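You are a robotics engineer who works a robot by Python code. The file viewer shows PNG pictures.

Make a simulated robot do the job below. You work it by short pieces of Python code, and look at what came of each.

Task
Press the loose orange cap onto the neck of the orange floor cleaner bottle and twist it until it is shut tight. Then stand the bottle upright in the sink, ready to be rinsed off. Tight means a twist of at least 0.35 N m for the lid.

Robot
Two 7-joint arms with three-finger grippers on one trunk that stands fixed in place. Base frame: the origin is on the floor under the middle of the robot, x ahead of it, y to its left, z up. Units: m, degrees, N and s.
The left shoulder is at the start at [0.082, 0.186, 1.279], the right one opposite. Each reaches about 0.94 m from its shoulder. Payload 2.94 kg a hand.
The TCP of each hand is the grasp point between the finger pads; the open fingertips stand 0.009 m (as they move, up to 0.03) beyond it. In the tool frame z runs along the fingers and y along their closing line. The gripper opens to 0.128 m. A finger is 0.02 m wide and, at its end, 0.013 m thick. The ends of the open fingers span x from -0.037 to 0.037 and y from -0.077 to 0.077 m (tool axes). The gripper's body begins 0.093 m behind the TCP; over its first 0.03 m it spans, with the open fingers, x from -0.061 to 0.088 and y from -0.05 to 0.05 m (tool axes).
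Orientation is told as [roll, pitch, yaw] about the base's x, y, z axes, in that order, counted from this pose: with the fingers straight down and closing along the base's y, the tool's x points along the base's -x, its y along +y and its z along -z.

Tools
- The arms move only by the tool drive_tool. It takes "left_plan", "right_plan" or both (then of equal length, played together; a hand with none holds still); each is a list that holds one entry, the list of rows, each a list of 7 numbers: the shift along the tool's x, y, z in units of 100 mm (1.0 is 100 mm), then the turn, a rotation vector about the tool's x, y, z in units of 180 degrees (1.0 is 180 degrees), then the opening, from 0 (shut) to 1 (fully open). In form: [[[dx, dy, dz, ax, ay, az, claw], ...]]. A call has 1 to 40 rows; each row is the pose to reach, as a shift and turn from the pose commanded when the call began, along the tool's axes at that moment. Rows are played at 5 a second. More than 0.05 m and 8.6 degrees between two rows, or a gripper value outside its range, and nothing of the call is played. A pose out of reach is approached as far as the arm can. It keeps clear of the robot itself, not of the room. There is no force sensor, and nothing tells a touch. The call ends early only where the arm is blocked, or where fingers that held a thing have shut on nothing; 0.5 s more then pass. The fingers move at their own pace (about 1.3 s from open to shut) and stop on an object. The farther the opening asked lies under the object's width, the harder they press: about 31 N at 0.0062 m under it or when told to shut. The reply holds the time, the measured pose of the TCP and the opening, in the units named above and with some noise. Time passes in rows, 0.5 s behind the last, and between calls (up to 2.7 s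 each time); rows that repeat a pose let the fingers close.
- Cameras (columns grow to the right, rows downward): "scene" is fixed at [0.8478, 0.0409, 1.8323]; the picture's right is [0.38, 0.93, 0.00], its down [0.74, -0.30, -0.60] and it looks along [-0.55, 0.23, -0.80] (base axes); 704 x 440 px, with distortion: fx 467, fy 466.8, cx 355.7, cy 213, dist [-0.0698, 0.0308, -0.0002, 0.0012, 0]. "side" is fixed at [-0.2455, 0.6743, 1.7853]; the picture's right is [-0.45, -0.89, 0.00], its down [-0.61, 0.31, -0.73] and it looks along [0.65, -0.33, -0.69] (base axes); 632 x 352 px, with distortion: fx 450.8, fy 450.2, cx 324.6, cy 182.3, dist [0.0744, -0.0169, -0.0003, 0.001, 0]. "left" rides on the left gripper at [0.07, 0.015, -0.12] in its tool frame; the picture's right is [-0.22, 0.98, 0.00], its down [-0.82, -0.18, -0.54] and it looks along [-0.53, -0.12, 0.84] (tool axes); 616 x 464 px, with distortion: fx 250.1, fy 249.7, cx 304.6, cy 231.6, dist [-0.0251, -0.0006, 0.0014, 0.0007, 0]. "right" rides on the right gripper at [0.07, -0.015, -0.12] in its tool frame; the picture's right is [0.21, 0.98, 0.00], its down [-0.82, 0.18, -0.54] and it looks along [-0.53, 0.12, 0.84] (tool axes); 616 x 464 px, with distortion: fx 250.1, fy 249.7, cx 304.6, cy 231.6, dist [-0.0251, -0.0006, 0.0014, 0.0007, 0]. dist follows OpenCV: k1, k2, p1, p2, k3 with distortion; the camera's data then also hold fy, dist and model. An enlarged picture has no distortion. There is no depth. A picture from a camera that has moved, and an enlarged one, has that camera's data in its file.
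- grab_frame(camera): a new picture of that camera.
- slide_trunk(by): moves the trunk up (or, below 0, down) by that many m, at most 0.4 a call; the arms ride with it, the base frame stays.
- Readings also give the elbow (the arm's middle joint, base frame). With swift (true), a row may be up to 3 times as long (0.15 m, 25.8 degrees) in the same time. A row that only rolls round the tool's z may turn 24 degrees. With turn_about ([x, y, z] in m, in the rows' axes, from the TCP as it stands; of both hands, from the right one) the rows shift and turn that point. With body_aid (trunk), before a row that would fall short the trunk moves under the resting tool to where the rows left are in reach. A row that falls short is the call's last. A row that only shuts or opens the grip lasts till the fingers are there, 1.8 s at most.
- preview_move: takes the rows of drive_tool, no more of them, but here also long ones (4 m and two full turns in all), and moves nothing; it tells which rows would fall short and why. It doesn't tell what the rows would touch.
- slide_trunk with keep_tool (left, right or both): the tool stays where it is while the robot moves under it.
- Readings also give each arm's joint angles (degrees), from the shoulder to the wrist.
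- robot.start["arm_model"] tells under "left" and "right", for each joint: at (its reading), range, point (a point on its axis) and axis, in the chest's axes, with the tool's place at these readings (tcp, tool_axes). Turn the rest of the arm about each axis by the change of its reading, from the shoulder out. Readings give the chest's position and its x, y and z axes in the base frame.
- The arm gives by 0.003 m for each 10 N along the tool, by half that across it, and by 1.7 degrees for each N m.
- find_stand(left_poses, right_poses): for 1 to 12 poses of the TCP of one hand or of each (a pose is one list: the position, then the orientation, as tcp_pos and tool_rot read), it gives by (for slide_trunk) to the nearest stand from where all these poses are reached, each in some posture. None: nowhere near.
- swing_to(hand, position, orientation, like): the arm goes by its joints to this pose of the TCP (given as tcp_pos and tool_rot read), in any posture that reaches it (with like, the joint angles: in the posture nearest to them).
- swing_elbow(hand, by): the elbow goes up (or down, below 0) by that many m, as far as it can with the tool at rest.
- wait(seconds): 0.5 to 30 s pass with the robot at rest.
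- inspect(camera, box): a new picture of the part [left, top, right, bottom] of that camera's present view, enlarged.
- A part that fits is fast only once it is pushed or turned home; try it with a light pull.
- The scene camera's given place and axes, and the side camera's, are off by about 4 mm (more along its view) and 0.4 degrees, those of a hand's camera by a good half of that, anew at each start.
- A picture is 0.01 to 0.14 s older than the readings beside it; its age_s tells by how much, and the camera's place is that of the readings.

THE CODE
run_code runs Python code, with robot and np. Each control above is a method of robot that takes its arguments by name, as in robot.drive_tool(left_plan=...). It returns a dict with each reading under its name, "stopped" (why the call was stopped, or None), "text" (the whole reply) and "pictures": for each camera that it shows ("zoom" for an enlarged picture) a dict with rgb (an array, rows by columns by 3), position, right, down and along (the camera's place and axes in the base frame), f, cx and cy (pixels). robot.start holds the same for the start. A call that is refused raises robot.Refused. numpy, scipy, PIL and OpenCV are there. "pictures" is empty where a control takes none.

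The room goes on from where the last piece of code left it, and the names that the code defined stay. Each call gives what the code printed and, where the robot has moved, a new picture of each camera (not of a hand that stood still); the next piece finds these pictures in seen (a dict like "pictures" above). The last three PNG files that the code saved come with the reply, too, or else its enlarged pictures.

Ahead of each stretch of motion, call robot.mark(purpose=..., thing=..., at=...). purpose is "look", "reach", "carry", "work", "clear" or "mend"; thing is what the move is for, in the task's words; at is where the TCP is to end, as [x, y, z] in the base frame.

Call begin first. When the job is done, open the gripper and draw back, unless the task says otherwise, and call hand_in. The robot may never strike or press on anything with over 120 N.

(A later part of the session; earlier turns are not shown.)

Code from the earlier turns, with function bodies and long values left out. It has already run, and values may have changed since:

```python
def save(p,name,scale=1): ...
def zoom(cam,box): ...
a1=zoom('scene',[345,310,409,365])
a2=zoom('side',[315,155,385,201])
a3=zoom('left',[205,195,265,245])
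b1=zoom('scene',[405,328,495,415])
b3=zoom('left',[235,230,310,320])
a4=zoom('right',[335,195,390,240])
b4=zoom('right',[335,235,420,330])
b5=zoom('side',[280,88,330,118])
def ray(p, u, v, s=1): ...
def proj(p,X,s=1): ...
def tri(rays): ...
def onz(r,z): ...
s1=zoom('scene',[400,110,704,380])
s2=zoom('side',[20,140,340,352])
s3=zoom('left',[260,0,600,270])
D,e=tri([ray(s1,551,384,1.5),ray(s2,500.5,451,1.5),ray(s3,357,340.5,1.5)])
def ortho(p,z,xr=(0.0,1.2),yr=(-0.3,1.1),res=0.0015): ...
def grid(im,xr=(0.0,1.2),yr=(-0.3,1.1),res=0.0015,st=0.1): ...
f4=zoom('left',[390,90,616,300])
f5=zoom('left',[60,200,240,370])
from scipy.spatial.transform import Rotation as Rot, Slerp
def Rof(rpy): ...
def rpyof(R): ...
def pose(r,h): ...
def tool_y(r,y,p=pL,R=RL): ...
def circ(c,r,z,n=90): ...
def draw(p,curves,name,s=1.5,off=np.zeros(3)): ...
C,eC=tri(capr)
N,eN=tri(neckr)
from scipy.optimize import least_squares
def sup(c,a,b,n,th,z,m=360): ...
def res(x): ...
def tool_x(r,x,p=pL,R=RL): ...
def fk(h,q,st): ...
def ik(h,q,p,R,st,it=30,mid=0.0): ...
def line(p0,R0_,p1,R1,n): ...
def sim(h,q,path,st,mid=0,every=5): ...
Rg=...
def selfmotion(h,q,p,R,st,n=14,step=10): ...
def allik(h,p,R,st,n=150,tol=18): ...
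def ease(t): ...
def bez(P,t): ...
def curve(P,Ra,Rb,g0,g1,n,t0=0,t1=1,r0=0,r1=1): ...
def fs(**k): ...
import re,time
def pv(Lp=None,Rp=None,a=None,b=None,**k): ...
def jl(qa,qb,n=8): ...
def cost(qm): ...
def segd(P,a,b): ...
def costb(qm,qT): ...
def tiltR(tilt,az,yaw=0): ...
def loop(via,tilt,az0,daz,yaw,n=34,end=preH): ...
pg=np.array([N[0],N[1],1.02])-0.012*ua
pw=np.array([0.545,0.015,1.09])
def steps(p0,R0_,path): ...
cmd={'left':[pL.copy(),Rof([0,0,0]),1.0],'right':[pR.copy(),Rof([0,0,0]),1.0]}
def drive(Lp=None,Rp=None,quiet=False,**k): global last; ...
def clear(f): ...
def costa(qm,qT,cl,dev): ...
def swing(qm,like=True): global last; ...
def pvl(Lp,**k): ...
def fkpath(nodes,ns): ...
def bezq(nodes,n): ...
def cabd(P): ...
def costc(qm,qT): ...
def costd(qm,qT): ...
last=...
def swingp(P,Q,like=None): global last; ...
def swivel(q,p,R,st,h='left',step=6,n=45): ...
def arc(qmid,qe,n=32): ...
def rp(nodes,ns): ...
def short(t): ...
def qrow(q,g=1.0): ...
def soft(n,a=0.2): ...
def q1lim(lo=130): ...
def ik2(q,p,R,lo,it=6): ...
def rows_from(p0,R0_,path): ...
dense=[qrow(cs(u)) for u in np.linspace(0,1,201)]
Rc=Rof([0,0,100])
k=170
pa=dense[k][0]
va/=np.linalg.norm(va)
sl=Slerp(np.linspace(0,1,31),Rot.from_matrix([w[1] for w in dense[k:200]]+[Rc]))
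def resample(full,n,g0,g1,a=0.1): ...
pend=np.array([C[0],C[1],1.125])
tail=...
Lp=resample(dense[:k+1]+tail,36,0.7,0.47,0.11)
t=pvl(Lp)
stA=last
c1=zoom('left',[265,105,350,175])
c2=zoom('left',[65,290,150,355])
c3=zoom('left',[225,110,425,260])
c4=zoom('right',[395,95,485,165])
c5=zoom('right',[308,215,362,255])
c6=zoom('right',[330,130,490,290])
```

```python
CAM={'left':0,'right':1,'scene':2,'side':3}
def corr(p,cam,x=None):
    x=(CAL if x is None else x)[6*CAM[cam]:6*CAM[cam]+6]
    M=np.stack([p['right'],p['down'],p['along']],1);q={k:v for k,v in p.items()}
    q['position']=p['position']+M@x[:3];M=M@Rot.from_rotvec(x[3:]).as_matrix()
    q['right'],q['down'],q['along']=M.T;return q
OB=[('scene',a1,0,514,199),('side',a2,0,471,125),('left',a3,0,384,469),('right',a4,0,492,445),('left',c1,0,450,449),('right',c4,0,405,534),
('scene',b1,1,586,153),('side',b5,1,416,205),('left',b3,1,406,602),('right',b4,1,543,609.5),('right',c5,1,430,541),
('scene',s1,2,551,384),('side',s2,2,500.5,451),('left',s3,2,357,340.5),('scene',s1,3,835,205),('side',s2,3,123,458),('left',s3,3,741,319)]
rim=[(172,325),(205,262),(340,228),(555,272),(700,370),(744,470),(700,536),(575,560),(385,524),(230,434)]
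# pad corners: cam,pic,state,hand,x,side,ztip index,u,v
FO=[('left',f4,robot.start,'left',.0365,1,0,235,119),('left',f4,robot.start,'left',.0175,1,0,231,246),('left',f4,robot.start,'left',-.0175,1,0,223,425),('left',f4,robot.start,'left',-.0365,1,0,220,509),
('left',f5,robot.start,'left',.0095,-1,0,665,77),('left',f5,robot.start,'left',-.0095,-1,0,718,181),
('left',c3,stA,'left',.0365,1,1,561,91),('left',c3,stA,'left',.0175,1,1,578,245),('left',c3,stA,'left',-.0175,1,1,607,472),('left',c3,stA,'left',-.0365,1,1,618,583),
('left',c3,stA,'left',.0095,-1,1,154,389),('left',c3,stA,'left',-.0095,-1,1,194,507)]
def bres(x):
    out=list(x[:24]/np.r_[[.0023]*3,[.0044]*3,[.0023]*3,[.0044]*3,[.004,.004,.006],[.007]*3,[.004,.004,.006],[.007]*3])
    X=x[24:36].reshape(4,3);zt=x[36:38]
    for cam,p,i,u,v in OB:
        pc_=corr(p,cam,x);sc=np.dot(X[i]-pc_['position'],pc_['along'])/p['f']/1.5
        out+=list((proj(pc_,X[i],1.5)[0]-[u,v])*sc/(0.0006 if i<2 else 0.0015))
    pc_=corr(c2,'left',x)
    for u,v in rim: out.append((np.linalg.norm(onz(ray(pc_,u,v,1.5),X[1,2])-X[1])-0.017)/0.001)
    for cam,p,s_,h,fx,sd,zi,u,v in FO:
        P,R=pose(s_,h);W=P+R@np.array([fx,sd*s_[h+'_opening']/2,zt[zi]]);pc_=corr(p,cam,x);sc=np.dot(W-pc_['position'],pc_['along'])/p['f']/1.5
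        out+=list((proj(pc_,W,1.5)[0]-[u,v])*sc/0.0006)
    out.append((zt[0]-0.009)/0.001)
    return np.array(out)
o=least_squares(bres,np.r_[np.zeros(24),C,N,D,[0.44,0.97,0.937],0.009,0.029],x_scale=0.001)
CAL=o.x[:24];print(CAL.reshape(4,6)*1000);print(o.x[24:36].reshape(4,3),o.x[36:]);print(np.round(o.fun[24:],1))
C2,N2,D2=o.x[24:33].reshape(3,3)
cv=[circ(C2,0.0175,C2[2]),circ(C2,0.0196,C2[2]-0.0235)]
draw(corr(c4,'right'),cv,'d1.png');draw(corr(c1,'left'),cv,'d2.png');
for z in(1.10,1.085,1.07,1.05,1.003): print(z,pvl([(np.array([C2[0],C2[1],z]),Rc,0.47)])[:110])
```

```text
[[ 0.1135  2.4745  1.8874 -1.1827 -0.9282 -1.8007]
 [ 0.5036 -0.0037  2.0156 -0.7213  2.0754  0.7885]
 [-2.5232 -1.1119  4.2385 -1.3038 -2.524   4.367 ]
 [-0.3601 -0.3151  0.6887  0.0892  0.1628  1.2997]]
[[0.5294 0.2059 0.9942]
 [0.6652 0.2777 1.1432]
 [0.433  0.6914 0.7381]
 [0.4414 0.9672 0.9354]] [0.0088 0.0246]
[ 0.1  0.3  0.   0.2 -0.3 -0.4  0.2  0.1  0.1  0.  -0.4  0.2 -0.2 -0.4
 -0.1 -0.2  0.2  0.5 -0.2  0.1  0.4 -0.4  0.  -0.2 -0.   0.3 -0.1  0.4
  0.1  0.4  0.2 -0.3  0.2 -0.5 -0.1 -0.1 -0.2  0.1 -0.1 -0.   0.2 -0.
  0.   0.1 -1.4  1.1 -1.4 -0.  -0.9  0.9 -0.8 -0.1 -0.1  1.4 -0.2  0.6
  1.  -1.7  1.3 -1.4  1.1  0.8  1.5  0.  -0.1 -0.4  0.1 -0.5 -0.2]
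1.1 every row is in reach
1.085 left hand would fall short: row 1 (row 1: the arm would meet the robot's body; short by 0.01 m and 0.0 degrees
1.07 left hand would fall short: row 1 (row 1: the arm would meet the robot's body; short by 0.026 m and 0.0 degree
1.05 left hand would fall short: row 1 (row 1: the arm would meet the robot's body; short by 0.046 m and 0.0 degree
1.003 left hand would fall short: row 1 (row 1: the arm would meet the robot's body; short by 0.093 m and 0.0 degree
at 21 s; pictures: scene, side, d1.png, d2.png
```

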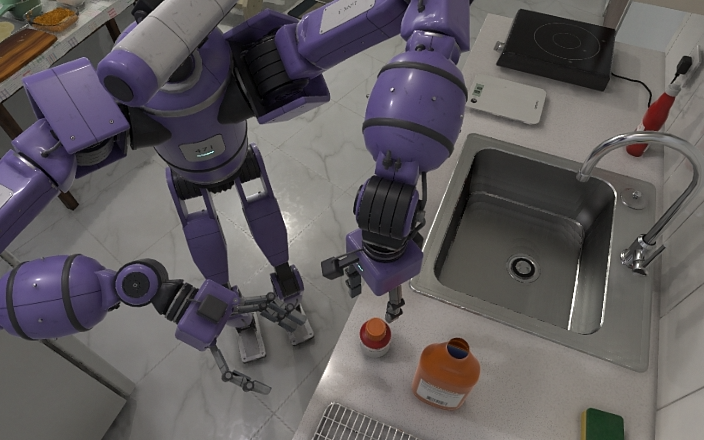

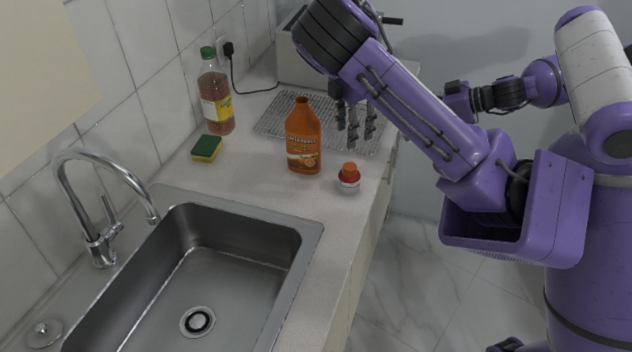

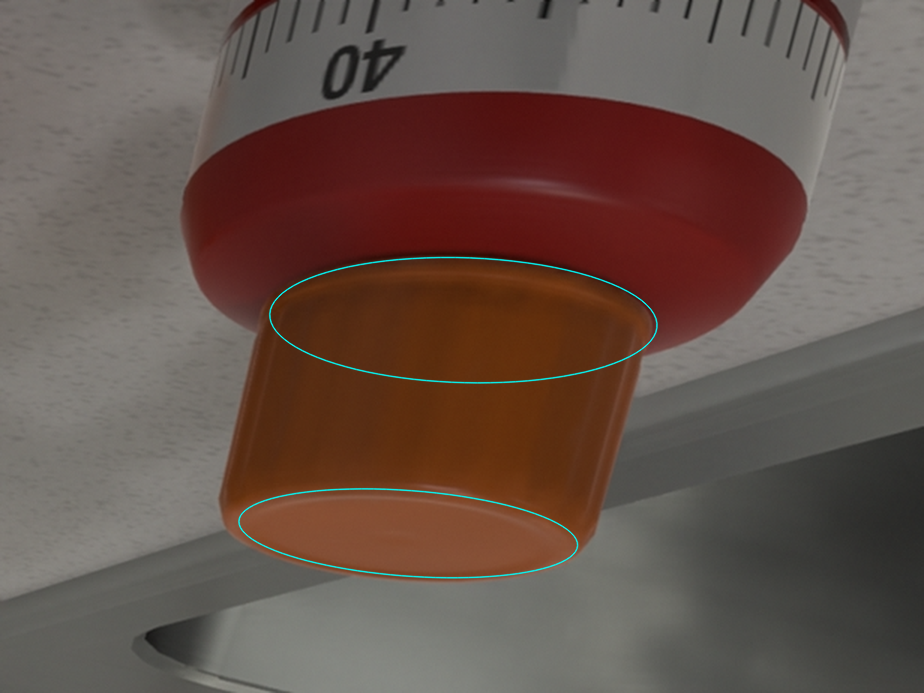

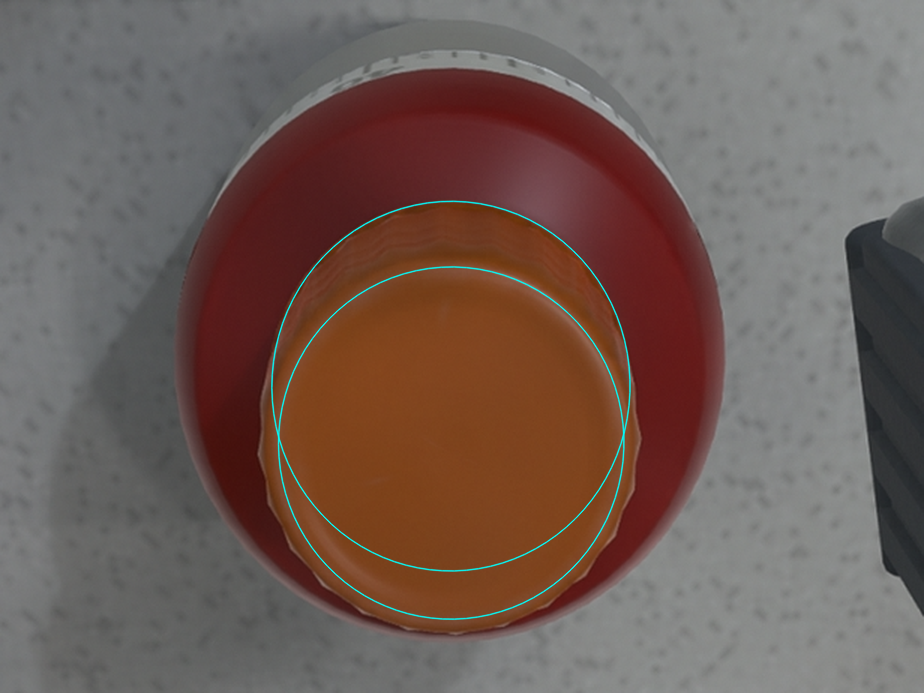

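```python
capy=0.0055
pgc=np.array([C2[0],C2[1],1.004])-capy*Rc[:,1]
def lowest():
    for z in np.arange(1.03,cmd['left'][0][2],0.004):
        if pvl([(np.array([pgc[0],pgc[1],z]),Rc,0.47)]).startswith('every'): return z
z=lowest();print(z)
robot.mark(purpose='reach',thing='orange cap',at=pgc.tolist())
Lp=curve([cmd['left'][0],[pgc[0],pgc[1],z]],Rc,Rc,0.47,0.47,2)
t=pvl(Lp);print(t)
if t.startswith('every'): r=drive(Lp)
print(lowest())
```

```text
1.102
every row is in reach
clock: 21.4
left_tcp_pos: [0.5327, 0.2074, 1.1113]
left_tool_rot: [-0.1, 0.2, 99.9]
left_opening: 0.06
left_joint angles: [160.6, 68.7, -144.5, 109.2, 126.2, -58.8, 140.5]
left_elbow: [0.2904, 0.3826, 1.5056]
left hand out of reach, approached as far as the arm can: row 2 (row 2: the arm would meet the robot's body; short by 0.009 m and 0.0 degrees)
right_tcp_pos: [0.545, 0.0148, 1.0895]
right_tool_rot: [0.1, -64.9, 47.5]
right_opening: 0.1069
right_joint angles: [80.4, 72.2, -63.7, 135.3, -154.0, 38.9, -117.7]
right_elbow: [0.3205, -0.4719, 1.2171]
left joints allow a turn about the tool's z of: [0.0, -30.0]
trunk travel left (down, up): [-0.46, 0.087]
chest position: [0.0394, 0.0001, 1.2541]
chest axes: [[0.92, -0.0001, -0.392], [0.0, 1.0, -0.0002], [0.392, 0.0001, 0.92]]
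left err mm [-2.1  0.5  9.3] deg [-0.18 -0.13 -0.1 ] open 0.06
right err mm [ 0.  -0.2 -0.5] deg [-0.05  0.1  -0.11] open 0.1069
1.094
at 21 s; pictures: scene, left, side
```

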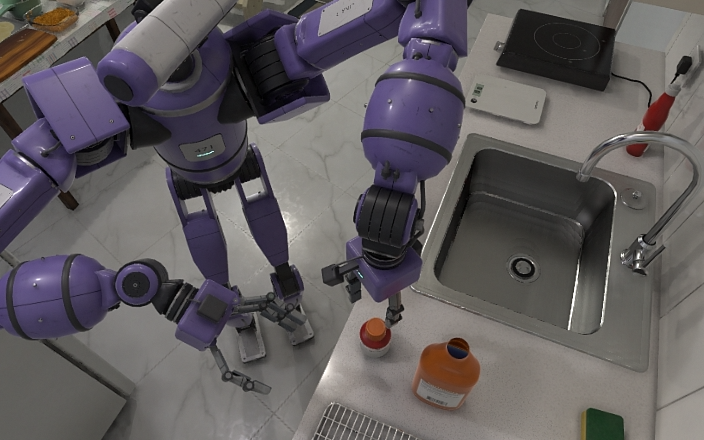

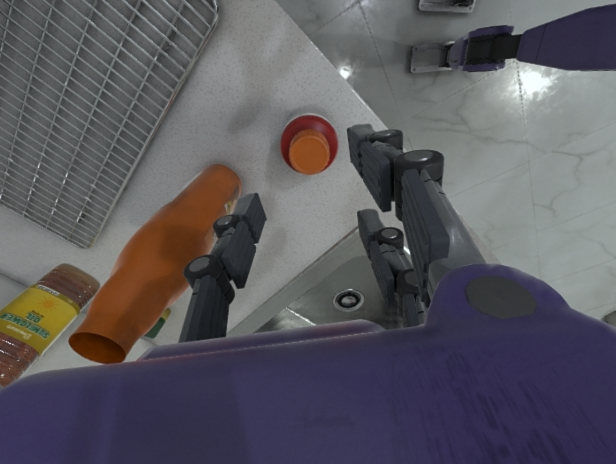

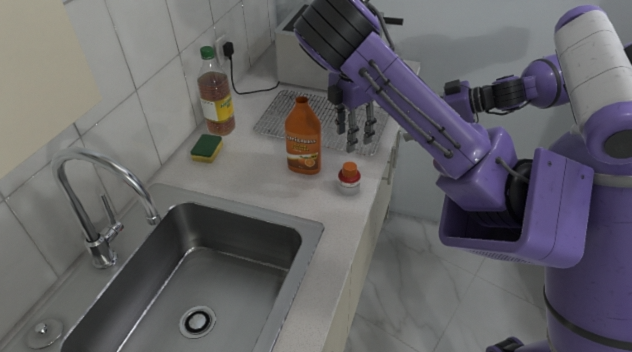

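```python
stB=last
robot.mark(purpose='reach',thing='orange cap',at=pgc.tolist())
r=robot.slide_trunk(by=-0.065,keep_tool='right');last=r;print(r['text'])
```

```text
clock: 22.0
left_tcp_pos: [0.5328, 0.2074, 1.1113]
left_tool_rot: [-0.1, 0.2, 99.9]
left_opening: 0.06
left_joint angles: [160.6, 68.7, -144.5, 109.2, 126.2, -58.8, 140.6]
left_elbow: [0.2904, 0.3826, 1.5056]
right_tcp_pos: [0.5451, 0.0146, 1.0895]
right_tool_rot: [0.3, -64.9, 47.5]
right_opening: 0.1069
right_joint angles: [80.4, 72.2, -63.7, 135.3, -154.0, 38.9, -117.7]
right_elbow: [0.3205, -0.4719, 1.2171]
right hand out of reach, approached as far as the arm can: row 1
trunk travel left (down, up): [-0.46, 0.087]
chest position: [0.0395, -0.0001, 1.2541]
chest axes: [[0.9199, 0.0, -0.3921], [0.0, 1.0, 0.0], [0.3921, 0.0, 0.9199]]
stopped: the arm was blocked (arm near the robot's body); the commanded pose is now the measured one
at 22 s; pictures: scene, side
```

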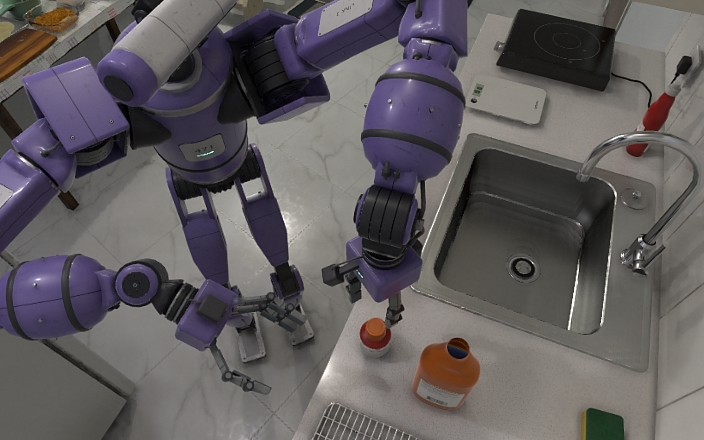

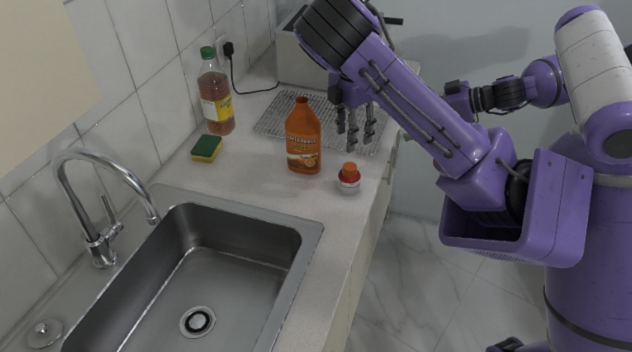

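```python
r=robot.slide_trunk(by=-0.065);last=r;print(r['text'])
def sync(h):
    p,R=pose(last,h);cmd[h]=[p,R,cmd[h][2]]
sync('left');sync('right')
```

```text
clock: 23.0
left_tcp_pos: [0.5321, 0.2058, 1.0915]
left_tool_rot: [0.2, -0.1, 99.9]
left_opening: 0.06
left_joint angles: [160.6, 70.5, -142.3, 110.1, 123.9, -60.3, 142.6]
left_elbow: [0.2974, 0.3939, 1.4808]
right_tcp_pos: [0.543, 0.0135, 1.0697]
right_tool_rot: [1.6, -64.5, 46.2]
right_opening: 0.1069
right_joint angles: [76.4, 71.1, -57.8, 135.7, -151.3, 40.7, -122.3]
right_elbow: [0.3202, -0.4711, 1.1803]
trunk travel left (down, up): [-0.447, 0.101]
chest position: [0.043, -0.0012, 1.2394]
chest axes: [[0.9091, 0.0003, -0.4166], [0.0, 1.0, 0.0006], [0.4166, -0.0006, 0.9091]]
stopped: the arm was blocked (arm near the robot's body); the commanded pose is now the measured one
at 23 s; pictures: scene, right, left, side
```

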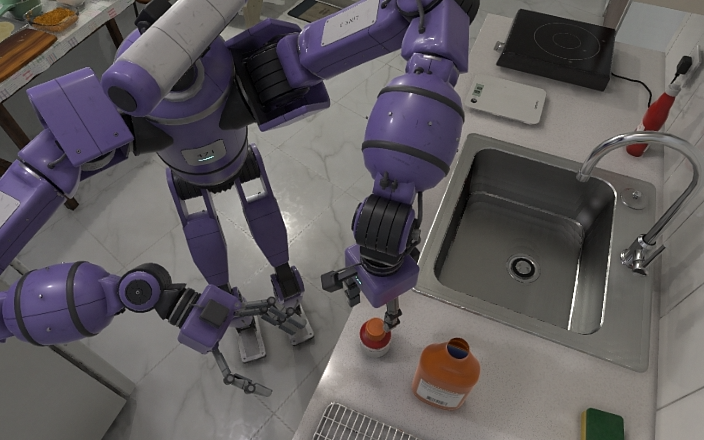

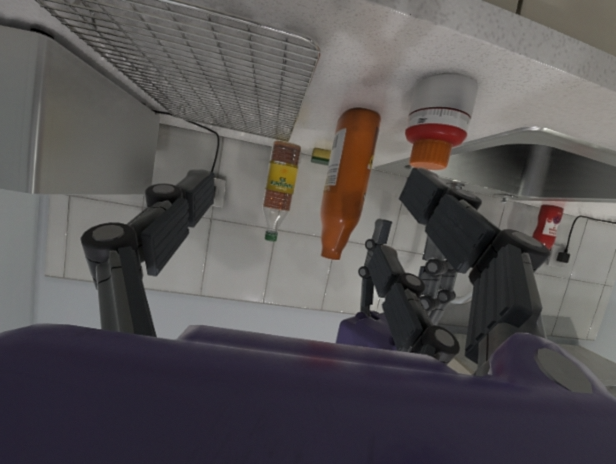

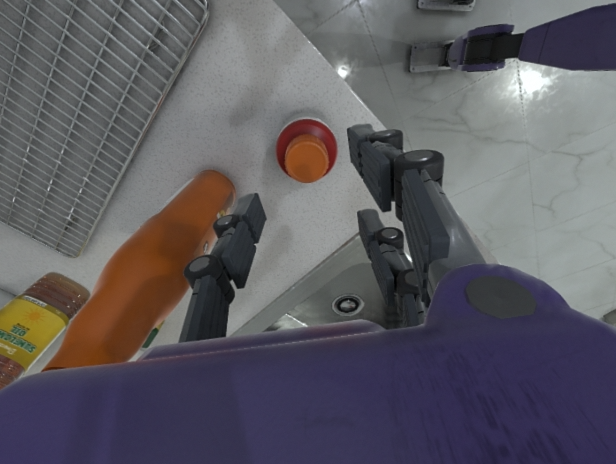

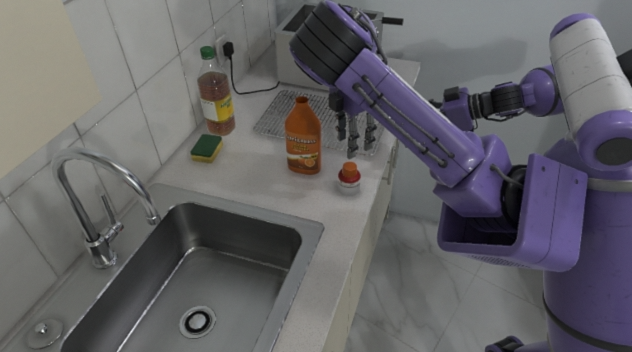

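```python
st=last
def stand(dz):
    a=np.radians(23.08-dz*105);return {'chest position':[0.0395-0.24*dz,0,1.2541+dz],'chest axes':[[np.cos(a),0,-np.sin(a)],[0,1,0],[np.sin(a),0,np.cos(a)]]}
def ikfix(h,q,p,R,s_,j,val):
    q=np.array(q,float);q[j]=val;fr=np.arange(7)!=j
    for k in range(40):
        P,Q,pts,axs=fk(h,q,s_);e=np.r_[p-P,Rot.from_matrix(R@Q.T).as_rotvec()*0.3]
        if np.linalg.norm(e)<1e-5:break
        J=np.vstack([np.cross(axs,P-pts).T,axs.T*0.3])[:,fr];d=np.degrees(np.linalg.solve(J.T@J+1e-5*np.eye(6),J.T@e));q[fr]+=d*min(1,15/np.abs(d).max())
    return q,np.linalg.norm(e)
T={'cap':(pgc,100),'neck':([N2[0],N2[1],1.16],130),'hover':([N2[0],N2[1],1.21],130),'mid':([0.56,0.41,1.2],130),'oversink':([0.44,0.545,1.2],130),'sink':([0.44,0.545,0.99],130),'sink2':([0.52,0.59,0.99],130)}
for dz in(-0.07,-0.10,-0.13):
    print('dz',dz);s_=stand(dz)
    for nm,(p,y) in T.items():
        o_=''
        for v in(161,167):
            q,e=ikfix('left',st['left_joint angles'],np.array(p),Rof([0,0,y]),s_,0,v);o_+=' %s %s %.3f'%(np.round(q).astype(int),np.round(fk('left',q,s_)[2][3],2),e)
        print('  ',nm,o_)
    for v in(85,94):
        q,e=ikfix('right',[85,22,-58,89,-158,44,-137],pg,Rg,s_,0,v);print('   right',np.round(q),np.round(fk('right',q,s_)[2][3],2),round(e,4))
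        q,e=ikfix('right',st['right_joint angles'],pw,Rg,s_,0,v);print('   rwait',np.round(q),np.round(fk('right',q,s_)[2][3],2),round(e,4))
```

```text
dz -0.07
   cap  [ 161   75 -138  113  116  -61  149] [0.32 0.41 1.39] 0.000 [ 167   70 -147  113  121  -55  145] [0.31 0.39 1.42] 0.000
   neck  [ 161   67 -134   72  131  -84  150] [0.34 0.37 1.41] 0.000 [ 167   61 -149   71  142  -79  144] [0.34 0.34 1.44] 0.000
   hover  [ 161   66 -128   66  129  -92  149] [0.34 0.36 1.41] 0.000 [ 167   62 -142   65  139  -88  144] [0.33 0.34 1.44] 0.000
   mid  [ 161   94 -114   84  112 -103  149] [0.24 0.49 1.35] 0.000 [ 167   93 -123   84  114 -101  148] [0.24 0.48 1.36] 0.000
   oversink  [ 161  115 -103   88  100 -117  135] [0.14 0.54 1.28] 0.000 [ 167  116 -109   88   99 -118  135] [0.14 0.54 1.28] 0.000
   sink  [ 161  125 -131  101   93  -90  136] [0.1  0.55 1.23] 0.000 [ 167  126 -135  101   92  -92  136] [0.1  0.55 1.21] 0.000
   sink2  [ 161  105 -147   78  110  -76  124] [0.2  0.53 1.3 ] 0.000 [ 167  103 -155   78  112  -75  123] [0.2  0.52 1.31] 0.000
   right [  85.   18.  -42.   96. -156.   59. -151.] [ 0.41 -0.18  0.98] 0.0
   rwait [  85.   74.  -46.  139. -136.   48. -128.] [ 0.33 -0.47  1.15] 0.0
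   right [  94.   26.  -55.   97. -153.   53. -137.] [ 0.44 -0.21  1.04] 0.0
   rwait [  94.   78.  -57.  140. -140.   44. -121.] [ 0.33 -0.48  1.19] 0.0
dz -0.1
   cap  [ 161   81 -127  114  113  -71  151] [0.31 0.44 1.34] 0.000 [ 167   79 -135  114  116  -67  149] [0.31 0.43 1.36] 0.000
   neck  [ 161   71 -121   71  124  -93  153] [0.35 0.39 1.36] 0.000 [ 167   67 -134   70  131  -88  150] [0.34 0.37 1.39] 0.000
   hover  [ 161   69 -115   64  122 -101  152] [0.35 0.37 1.37] 0.000 [ 167   66 -128   63  129  -96  149] [0.34 0.36 1.39] 0.000
   mid  [ 161   94 -105   82  110 -110  150] [0.26 0.49 1.32] 0.000 [ 167   94 -113   82  112 -108  149] [0.25 0.49 1.32] 0.000
   oversink  [ 161  114  -95   86   99 -123  135] [0.16 0.54 1.25] 0.000 [ 167  114 -100   86   98 -123  135] [0.16 0.54 1.25] 0.000
   sink  [ 161  126 -122  101   94  -96  136] [0.1  0.55 1.19] 0.000 [ 167  127 -126  101   92  -98  136] [0.11 0.55 1.18] 0.000
   sink2  [ 161  109 -134   79  104  -85  126] [0.19 0.53 1.25] 0.000 [ 167  109 -141   79  104  -85  126] [0.19 0.53 1.25] 0.000
   right [  85.   11.  -32.   98. -158.   67. -161.] [ 0.4  -0.14  0.93] 0.0
   rwait [  85.   72.  -35.  140. -129.   56. -133.] [ 0.35 -0.46  1.1 ] 0.0
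   right [  94.   23.  -46.   99. -152.   60. -145.] [ 0.44 -0.19  0.99] 0.0
   rwait [  94.   78.  -47.  141. -131.   49. -126.] [ 0.34 -0.47  1.14] 0.0
dz -0.13
   cap  [ 161   85 -117  115  112  -80  153] [0.31 0.46 1.29] 0.000 [ 167   84 -125  114  114  -76  152] [0.31 0.45 1.31] 0.000
   neck  [ 161   73 -110   69  118 -101  155] [0.36 0.39 1.32] 0.000 [ 167   71 -121   69  124  -97  153] [0.35 0.38 1.34] 0.000
   hover  [ 161   70 -103   61  115 -109  153] [0.37 0.38 1.33] 0.000 [ 167   68 -116   60  122 -105  151] [0.36 0.37 1.35] 0.000
   mid  [ 161   94  -95   79  108 -116  150] [0.27 0.49 1.28] 0.000 [ 167   93 -103   79  109 -114  150] [0.27 0.48 1.29] 0.000
   oversink  [ 161  113  -86   83   98 -128  135] [0.18 0.54 1.23] 0.000 [ 167  113  -92   83   97 -129  135] [0.18 0.54 1.23] 0.000
   sink  [ 161  127 -114  102   95 -101  136] [0.11 0.55 1.16] 0.000 [ 167  128 -118  101   93 -103  137] [0.11 0.55 1.15] 0.000
   sink2  [ 161  112 -124   80  101  -92  126] [0.19 0.54 1.21] 0.000 [ 167  112 -129   79  100  -92  126] [0.19 0.54 1.21] 0.000
   right [  85.   -1.  -19.  100. -164.   76. -175.] [ 0.37 -0.08  0.88] 0.0
   rwait [  85.   64.  -22.  140. -123.   67. -140.] [ 0.37 -0.44  1.03] 0.0
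   right [  94.   17.  -36.  100. -154.   68. -153.] [ 0.43 -0.16  0.94] 0.0
   rwait [  94.   75.  -36.  141. -124.   56. -132.] [ 0.36 -0.47  1.09] 0.0
at 23 s; pictures: none, as the robot has not moved
```

```python
T={'cap':(pgc,100),'neck':([N2[0],N2[1],1.155],130),'over1':([0.44,0.53,1.19],130),'sink1':([0.44,0.53,0.985],130),'over2':([0.47,0.565,1.19],130),'sink2':([0.47,0.565,0.985],130),'over3':([0.5,0.595,1.19],130),'sink3':([0.5,0.595,0.985],130)}
for dz in(-0.055,-0.062,-0.07):
    print('dz',dz);s_=stand(dz)
    for nm,(p,y) in T.items():
        q,e=ikfix('left',st['left_joint angles'],np.array(p),Rof([0,0,y]),s_,0,161);print('  ',nm,np.round(q).astype(int),np.round(fk('left',q,s_)[2][3],2))
```

```text
dz -0.055
   cap [ 161   71 -144  113  119  -55  146] [0.32 0.39 1.42]
   neck [ 161   64 -142   72  137  -79  147] [0.34 0.35 1.44]
   over1 [ 161  117 -108   93  101 -113  138] [0.13 0.54 1.29]
   sink1 [ 161  123 -136  103   93  -86  139] [0.1  0.55 1.25]
   over2 [ 161  112 -113   82  100 -110  130] [0.16 0.54 1.31]
   sink2 [ 161  116 -142   92   99  -81  132] [0.14 0.55 1.27]
   over3 [ 161  105 -119   69  102 -106  123] [0.19 0.52 1.33]
   sink3 [ 161  107 -151   80  109  -74  124] [0.18 0.53 1.31]
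dz -0.062
   cap [ 161   73 -141  113  117  -58  148] [0.32 0.4  1.41]
   neck [ 161   65 -138   72  134  -81  148] [0.34 0.36 1.42]
   over1 [ 161  116 -106   92  101 -115  138] [0.14 0.54 1.28]
   sink1 [ 161  124 -134  103   93  -87  139] [0.1  0.55 1.24]
   over2 [ 161  112 -111   81   99 -112  130] [0.16 0.54 1.3 ]
   sink2 [ 161  117 -139   92   98  -82  132] [0.14 0.55 1.26]
   over3 [ 161  105 -117   69  101 -108  123] [0.19 0.52 1.32]
   sink3 [ 161  108 -147   81  107  -76  125] [0.18 0.53 1.29]
dz -0.07
   cap [ 161   75 -138  113  116  -61  149] [0.32 0.41 1.39]
   neck [ 161   67 -135   72  132  -83  150] [0.34 0.37 1.41]
   over1 [ 161  116 -104   92  101 -116  138] [0.14 0.54 1.28]
   sink1 [ 161  124 -132  103   93  -89  139] [0.1  0.55 1.23]
   over2 [ 161  112 -108   81   99 -113  130] [0.16 0.54 1.29]
   sink2 [ 161  118 -136   92   98  -84  132] [0.13 0.55 1.25]
   over3 [ 161  106 -114   68  100 -109  122] [0.19 0.52 1.31]
   sink3 [ 161  110 -144   81  105  -79  125] [0.17 0.54 1.28]
at 23 s; pictures: none, as the robot has not moved
```

```python
r=robot.slide_trunk(by=-0.044,keep_tool='both');last=r;print(r['text'])
```

```text
clock: 24.4
left_tcp_pos: [0.5315, 0.2086, 1.0925]
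left_tool_rot: [0.3, -0.1, 99.9]
left_opening: 0.06
left_joint angles: [170.0, 74.8, -140.4, 110.3, 124.3, -68.6, 143.5]
left_elbow: [0.2832, 0.4106, 1.4355]
right_tcp_pos: [0.5448, 0.0157, 1.0697]
right_tool_rot: [1.3, -64.5, 46.4]
right_opening: 0.1069
right_joint angles: [85.1, 74.9, -54.4, 139.0, -143.0, 44.1, -122.7]
right_elbow: [0.3339, -0.4747, 1.1619]
trunk travel left (down, up): [-0.403, 0.145]
chest position: [0.0554, -0.0008, 1.1931]
chest axes: [[0.877, 0.0001, -0.4804], [0.0, 1.0, 0.0002], [0.4804, -0.0001, 0.877]]
at 24 s; pictures: scene, side
```

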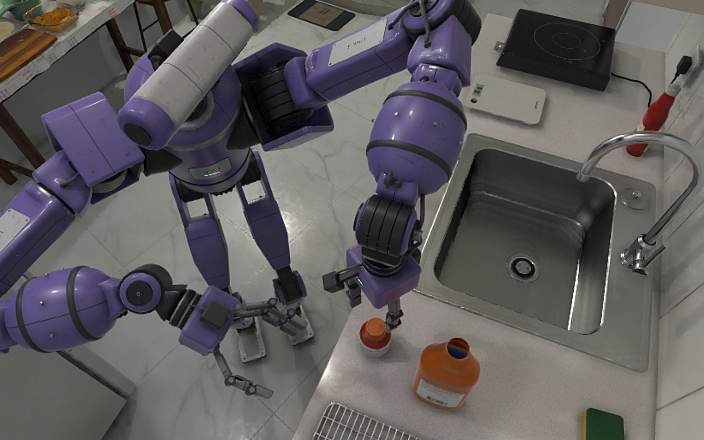

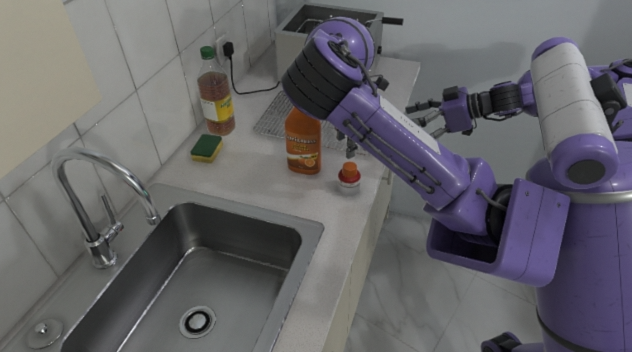

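```python
st=last
Lp=curve([cmd['left'][0],pgc+[0,0,0.05],pgc],cmd['left'][1],Rc,0.47,0.42,5)
Rn=Rof([0,0,140]);ph=np.array([N2[0],N2[1],1.195])-capy*Rn[:,1]
Lp2=curve([pgc,pgc+[0,0,0.2],[0.58,0.235,1.25],ph],Rc,Rn,0.2,0.2,14)
t=pvl(Lp);print(t,pvl(Lp+Lp2))
if t.startswith('every'):
    robot.mark(purpose='reach',thing='orange cap',at=pgc.tolist());r=drive(Lp)
    e1=zoom('left',[235,120,405,270]);e2=zoom('right',[375,100,485,200]);save(e1,'e1.png',1.5);save(e2,'e2.png',1.5)
```

```text
left hand would fall short: (row 4: the arm would meet the robot's body; short by 0.017 m and 0.0 degrees; another posture of the arm reaches the last pose; with body_aid the robot looks for a place from which the rows are in reac left hand would fall short: (row 4: the arm would meet the robot's body; short by 0.017 m and 0.0 degrees; the last pose is in reach with the trunk moved by 0.05 m; with body_aid the robot looks for a place from which the rows are
at 24 s; pictures: scene, side
```

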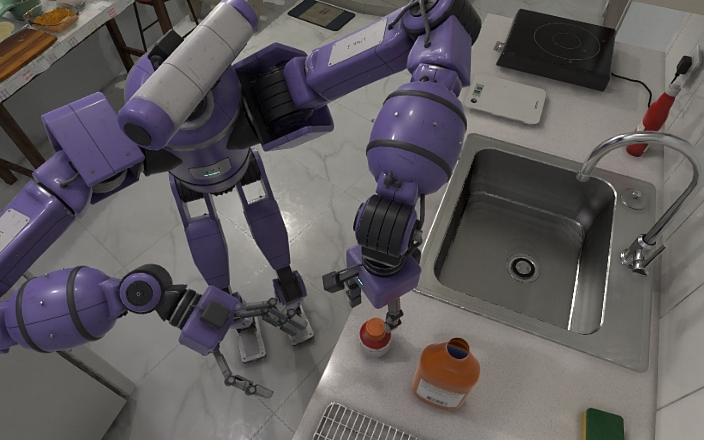

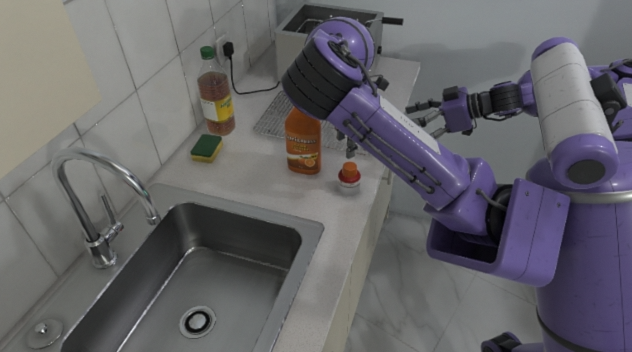

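```python
for z in(1.03,1.02,1.004):
    for v in(160.6,163,165):
        q,e=ikfix('left',st['left_joint angles'],np.array([pgc[0],pgc[1],z]),Rc,st,0,v);print(z,np.round(q,1))
for n in(1,3,8,12,20):
    Lp=curve([cmd['left'][0],pgc+[0,0,0.05],pgc],cmd['left'][1],Rc,0.47,0.42,n);t=pvl(Lp);m=re.search(r'\(row (\d+)',t)
    print(n,t[27:130],Lp[int(m.group(1))-1][0] if m else '')
q0=np.array(st['left_joint angles'])
qa=q0.copy();qa[3]=30;qa[0]=168;qa[1]=45;qb=qa.copy();qb[0]=148
Lp=fkpath([q0,qa,qb],[14,20]);print(pvl(Lp))
```

```text
1.03 [ 160.6   75.4 -136.9  112.8  117.3  -62.9  147.6]
1.03 [ 163.    73.8 -140.6  112.7  119.2  -60.9  146.3]
1.03 [ 165.    72.2 -143.8  112.6  121.   -59.   145.1]
1.02 [ 160.6   74.4 -138.8  113.   117.3  -60.7  147.5]
1.02 [ 163.    72.6 -142.5  112.9  119.4  -58.6  146.1]
1.02 [ 165.    70.8 -145.8  112.8  121.5  -56.6  144.7]
1.004 [ 160.6   72.4 -141.8  113.3  117.6  -57.   147.2]
1.004 [ 163.    70.3 -145.7  113.2  120.1  -54.6  145.6]
1.004 [ 165.    68.2 -149.2  113.   122.7  -52.3  143.8]
1  row 1 (row 1: the arm would meet the robot's body; short by 0.027 m and 0.0 degrees; another posture o [0.5348 0.2069 1.004 ]
3  (row 2: the arm would meet the robot's body; short by 0.01 m and 0.0 degrees; another posture of the a [0.5346 0.2068 1.0291]
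8  (row 6: the arm would meet the robot's body; short by 0.012 m and 0.0 degrees; another posture of the  [0.5348 0.2069 1.0193]
12  (row 8: the arm would meet the robot's body; short by 0.011 m and 0.0 degrees; another posture of the  [0.5346 0.2068 1.0291]
20  (row 14: the arm would meet the robot's body; short by 0.006 m and 0.0 degrees; another posture of the [0.5347 0.2068 1.025 ]
left hand would fall short: (row 16: the arm would meet the robot's body; short by 0.005 m and 0.0 degrees; the last pose is in reach with the trunk moved by 0.05 m; with body_aid the robot looks for a place from which the rows ar
at 24 s; pictures: scene, side
```

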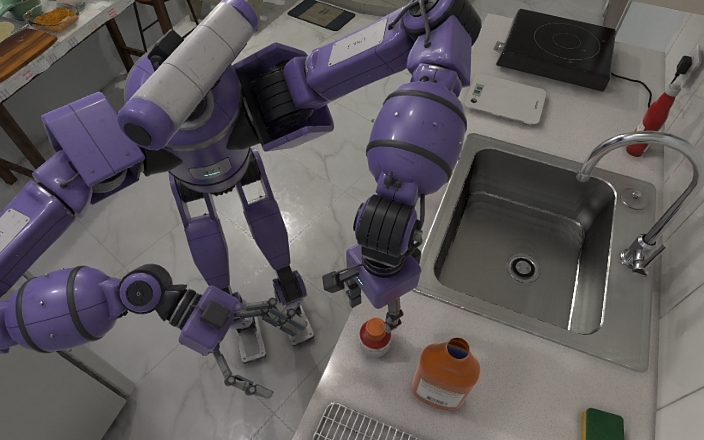

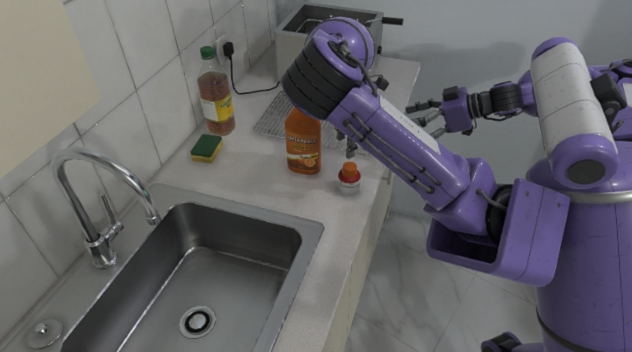

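```python
def stand(dz):
    a=np.radians(28.71-(dz+0.061)*88);return {'chest position':[0.0554-0.27*(dz+0.061),-0.0008,1.2541+dz],'chest axes':[[np.cos(a),0,-np.sin(a)],[0,1,0],[np.sin(a),0,np.cos(a)]]}
T={'cap':(pgc,100),'lift':([0.55,0.22,1.2],100),'hover':([N2[0],N2[1],1.195],130),'neck':([N2[0],N2[1],1.152],130),'over1':([0.44,0.53,1.19],130),'sink1':([0.44,0.53,0.98],130),'over2':([0.47,0.565,1.19],130),'sink2':([0.47,0.565,0.98],130),'over3':([0.5,0.595,1.19],130),'sink3':([0.5,0.595,0.98],130)}
for dz in(-0.08,-0.09,-0.10):
    print('dz',dz);s_=stand(dz)
    for nm,(p,y) in T.items():
        q,e=ikfix('left',st['left_joint angles'],np.array(p),Rof([0,0,y]),s_,0,167);print('  ',nm,np.round(q).astype(int),np.round(fk('left',q,s_)[2][3],2))
    for v in(85,93):
        q,e=ikfix('right',[85,22,-58,89,-158,44,-137],pg,Rg,s_,0,v);print('   right',np.round(q),np.round(fk('right',q,s_)[2][3],2),round(e,4))
        q,e=ikfix('right',st['right_joint angles'],cmd['right'][0],Rg,s_,0,v);print('   rwait',np.round(q),np.round(fk('right',q,s_)[2][3],2),round(e,4))
```

```text
dz -0.08
   cap [ 167   73 -145  114  120  -58  146] [0.31 0.4  1.41]
   lift [ 167   80 -117   97  124  -94  143] [0.29 0.43 1.4 ]
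   hover [ 167   63 -141   67  138  -87  145] [0.34 0.35 1.43]
   neck [ 167   63 -147   72  140  -80  145] [0.34 0.35 1.43]
   over1 [ 167  116 -108   91  100 -118  138] [0.15 0.54 1.26]
   sink1 [ 167  127 -134  103   91  -93  139] [0.1  0.55 1.2 ]
   over2 [ 167  111 -113   80   98 -115  130] [0.17 0.53 1.28]
   sink2 [ 167  120 -139   93   95  -87  132] [0.13 0.55 1.23]
   over3 [ 167  105 -119   68  100 -110  122] [0.19 0.52 1.31]
   sink3 [ 167  111 -148   82  104  -81  125] [0.17 0.54 1.27]
   right [  85.   17.  -41.   97. -156.   60. -152.] [ 0.41 -0.18  0.97] 0.0
   rwait [  85.   75.  -49.  141. -139.   47. -125.] [ 0.34 -0.48  1.14] 0.0
   right [  93.   25.  -53.   97. -153.   55. -139.] [ 0.44 -0.21  1.03] 0.0
   rwait [  93.   79.  -59.  141. -143.   43. -119.] [ 0.34 -0.48  1.17] 0.0
dz -0.09
   cap [ 167   75 -141  114  118  -62  148] [0.31 0.41 1.39]
   lift [ 167   80 -114   97  123  -96  143] [0.29 0.43 1.38]
   hover [ 167   65 -137   67  134  -90  147] [0.34 0.35 1.41]
   neck [ 167   65 -142   72  136  -83  147] [0.34 0.36 1.41]
   over1 [ 167  116 -105   90  100 -120  138] [0.15 0.54 1.26]
   sink1 [ 167  127 -132  104   91  -95  139] [0.1  0.55 1.19]
   over2 [ 167  111 -110   79   98 -117  130] [0.17 0.53 1.27]
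   sink2 [ 167  121 -136   93   95  -90  132] [0.13 0.55 1.22]
   over3 [ 167  105 -116   67   99 -112  122] [0.2  0.52 1.3 ]
   sink3 [ 167  113 -144   82  102  -84  126] [0.17 0.54 1.25]
   right [  85.   15.  -38.   98. -156.   63. -155.] [ 0.41 -0.17  0.96] 0.0
   rwait [  85.   75.  -45.  141. -137.   49. -127.] [ 0.34 -0.48  1.12] 0.0
   right [  93.   24.  -50.   98. -153.   57. -141.] [ 0.44 -0.2   1.01] 0.0
   rwait [  93.   79.  -55.  141. -140.   45. -121.] [ 0.34 -0.48  1.16] 0.0
dz -0.1
   cap [ 167   78 -137  114  117  -66  149] [0.31 0.42 1.37]
   lift [ 167   81 -111   96  123  -98  144] [0.29 0.43 1.37]
   hover [ 167   66 -133   66  132  -93  148] [0.34 0.36 1.4 ]
   neck [ 167   67 -137   72  133  -86  149] [0.34 0.37 1.39]
   over1 [ 167  115 -103   90  100 -122  138] [0.16 0.54 1.25]
   sink1 [ 167  128 -129  104   92  -97  139] [0.11 0.55 1.18]
   over2 [ 167  111 -107   78   97 -119  130] [0.18 0.53 1.26]
   sink2 [ 167  122 -133   93   94  -92  132] [0.13 0.55 1.2 ]
   over3 [ 167  105 -113   66   97 -114  122] [0.2  0.52 1.29]
   sink3 [ 167  114 -140   82  100  -86  126] [0.17 0.54 1.23]
   right [  85.   13.  -35.   98. -157.   66. -158.] [ 0.41 -0.15  0.94] 0.0
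   rwait [  85.   74.  -42.  141. -134.   51. -129.] [ 0.34 -0.47  1.11] 0.0
   right [  93.   23.  -47.   99. -153.   60. -144.] [ 0.44 -0.19  0.99] 0.0
   rwait [  93.   79.  -52.  142. -137.   47. -122.] [ 0.34 -0.48  1.15] 0.0
at 24 s; pictures: none, as the robot has not moved
```

```python
robot.mark(purpose='reach',thing='orange cap',at=pgc.tolist())
r=robot.slide_trunk(by=-0.031,keep_tool='both');last=r;st=r;print(r['text'])
if r['stopped']: sync('left');sync('right')
Lp=curve([cmd['left'][0],pgc+[0,0,0.05],pgc+[0,0,0.002]],cmd['left'][1],Rc,0.47,0.44,5)
t=pvl(Lp);print(t,pvl(Lp+Lp2))
if t.startswith('every') and not r['stopped'] and np.linalg.norm(pose(r,'left')[0]-cmd['left'][0])<0.006:
    r=drive(Lp)
    e1=zoom('left',[235,120,405,270]);e2=zoom('right',[375,100,485,200]);save(e1,'e1.png',1.5);save(e2,'e2.png',1.5)
```

```text
clock: 25.7
left_tcp_pos: [0.5332, 0.2075, 1.09]
left_tool_rot: [0.3, 0.0, 99.9]
left_opening: 0.06
left_joint angles: [169.5, 79.4, -131.0, 109.7, 121.9, -77.1, 146.3]
left_elbow: [0.2865, 0.4301, 1.3891]
right_tcp_pos: [0.5445, 0.0158, 1.0696]
right_tool_rot: [1.4, -64.6, 46.4]
right_opening: 0.1069
right_joint angles: [90.5, 77.1, -52.5, 140.3, -137.4, 45.9, -123.2]
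right_elbow: [0.3406, -0.4759, 1.1503]
trunk travel left (down, up): [-0.372, 0.176]
chest position: [0.0622, -0.0001, 1.1647]
chest axes: [[0.8594, 0.0, -0.5114], [0.0, 1.0, 0.0], [0.5114, 0.0, 0.8594]]
every row is in reach every row is in reach
clock: 27.0
left_tcp_pos: [0.5358, 0.2073, 1.0054]
left_tool_rot: [0.3, -0.1, 99.9]
left_opening: 0.0569
left_joint angles: [161.9, 77.7, -134.1, 113.6, 115.8, -66.0, 149.0]
left_elbow: [0.3107, 0.4207, 1.3697]
right_tcp_pos: [0.5453, 0.0153, 1.0691]
right_tool_rot: [1.5, -64.5, 46.3]
right_opening: 0.1069
right_joint angles: [90.7, 77.1, -52.4, 140.4, -137.2, 46.0, -123.2]
right_elbow: [0.3384, -0.4739, 1.1489]
left joints allow a turn about the tool's z of: [10.0, -20.0]
trunk travel left (down, up): [-0.372, 0.176]
chest position: [0.0608, 0.0004, 1.1634]
chest axes: [[0.8586, 0.0001, -0.5126], [0.0, 1.0, 0.0001], [0.5126, 0.0, 0.8586]]
left err mm [ 1.   0.4 -0.6] deg [ 0.05  0.31 -0.1 ] open 0.0569
right err mm [ 2.3  1.8 -0.6] deg [-0.03 -0.03  0.01] open 0.1069
at 27 s; pictures: scene, left, side, e1.png, e2.png
```

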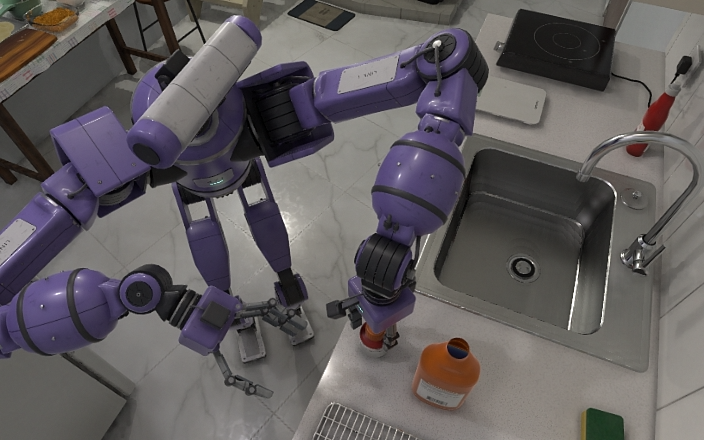

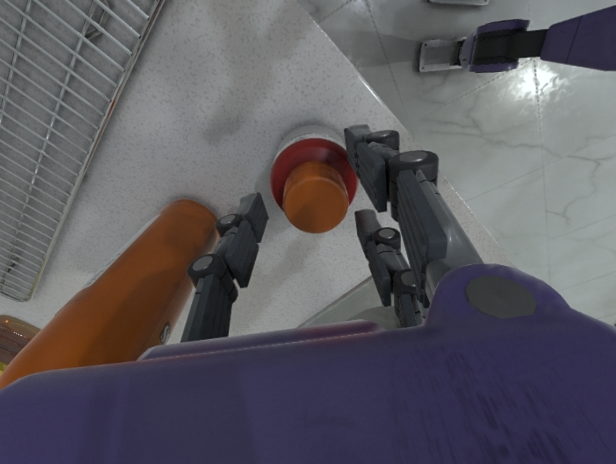

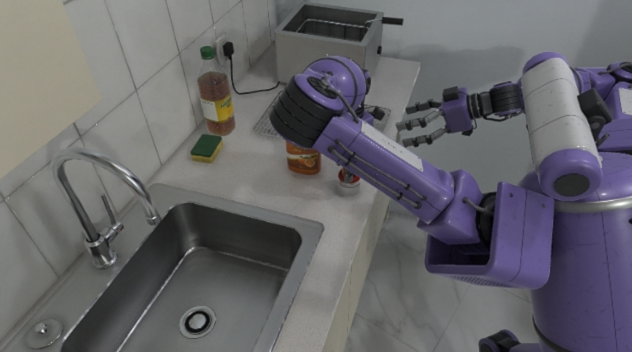

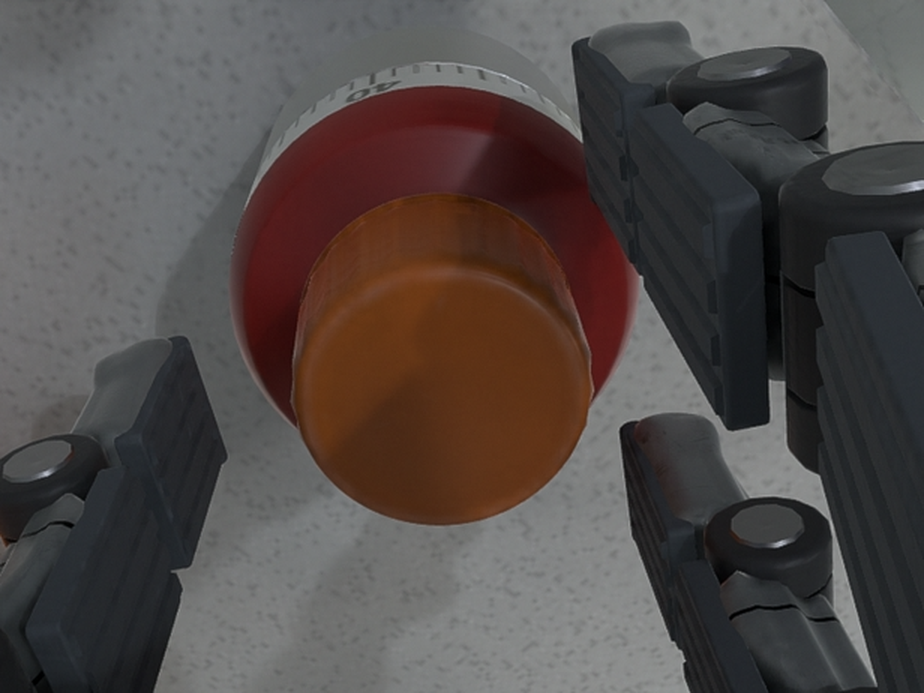

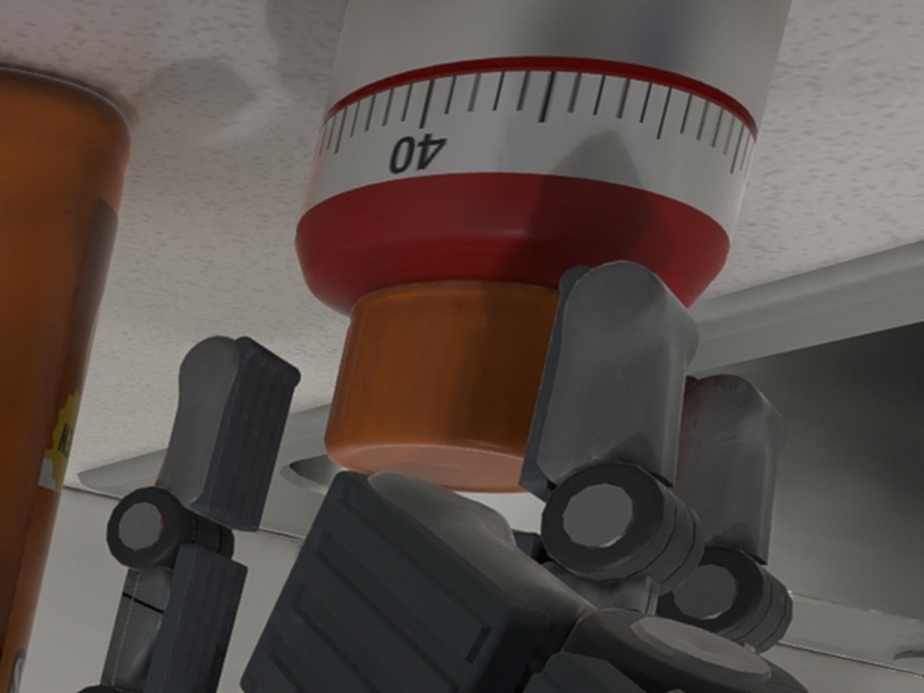

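```python
st=last;P,R=pose(st,'left')
E1=corr(e1,'left');E2=corr(e2,'right')
X,e=tri([ray(E1,443,396,1.5),ray(E2,443,468,1.5)]);print('cap top',X,R.T@(X-P),e)
X=onz(ray(E1,443,396,1.5),C2[2]-0.001);print(X,R.T@(X-P))
for a_,b_ in(((186,338),(246,338)),((227,459),(300,375)),((572,46),(562,272)),((620,428),(684,380))):
    X,e=tri([ray(E1,*a_,1.5),ray(E2,*b_,1.5)]);print('tip',X,R.T@(X-P),e[0])
cv=[circ(C2,0.0194,C2[2]-0.002),circ(C2,0.0194,C2[2]-0.0235)]
draw(E1,cv,'d1.png');draw(E2,cv,'d2.png');
```

```text
cap top [0.5289 0.204  0.9949] [0.002  0.0073 0.0105] [array([-0.8,  0.2,  0.1]), array([ 0.8, -0.2, -0.1])]
[0.528  0.2052 0.9932] [0.0008 0.008  0.0123]
tip [0.5645 0.2035 0.9748] [ 0.0087 -0.0278  0.0305] [-1.1  0.4 -0.1]
tip [0.5605 0.2228 0.9758] [-0.011  -0.0271  0.0294] [-0.7  0.2 -0. ]
tip [0.5116 0.1671 0.9754] [0.0355 0.0306 0.0301] [-0.8  0.2  0.1]
tip [0.5013 0.2207 0.9753] [-0.0191  0.0315  0.0303] [ 0.1 -0.  -0. ]
at 27 s; pictures: d1.png, d2.png
```

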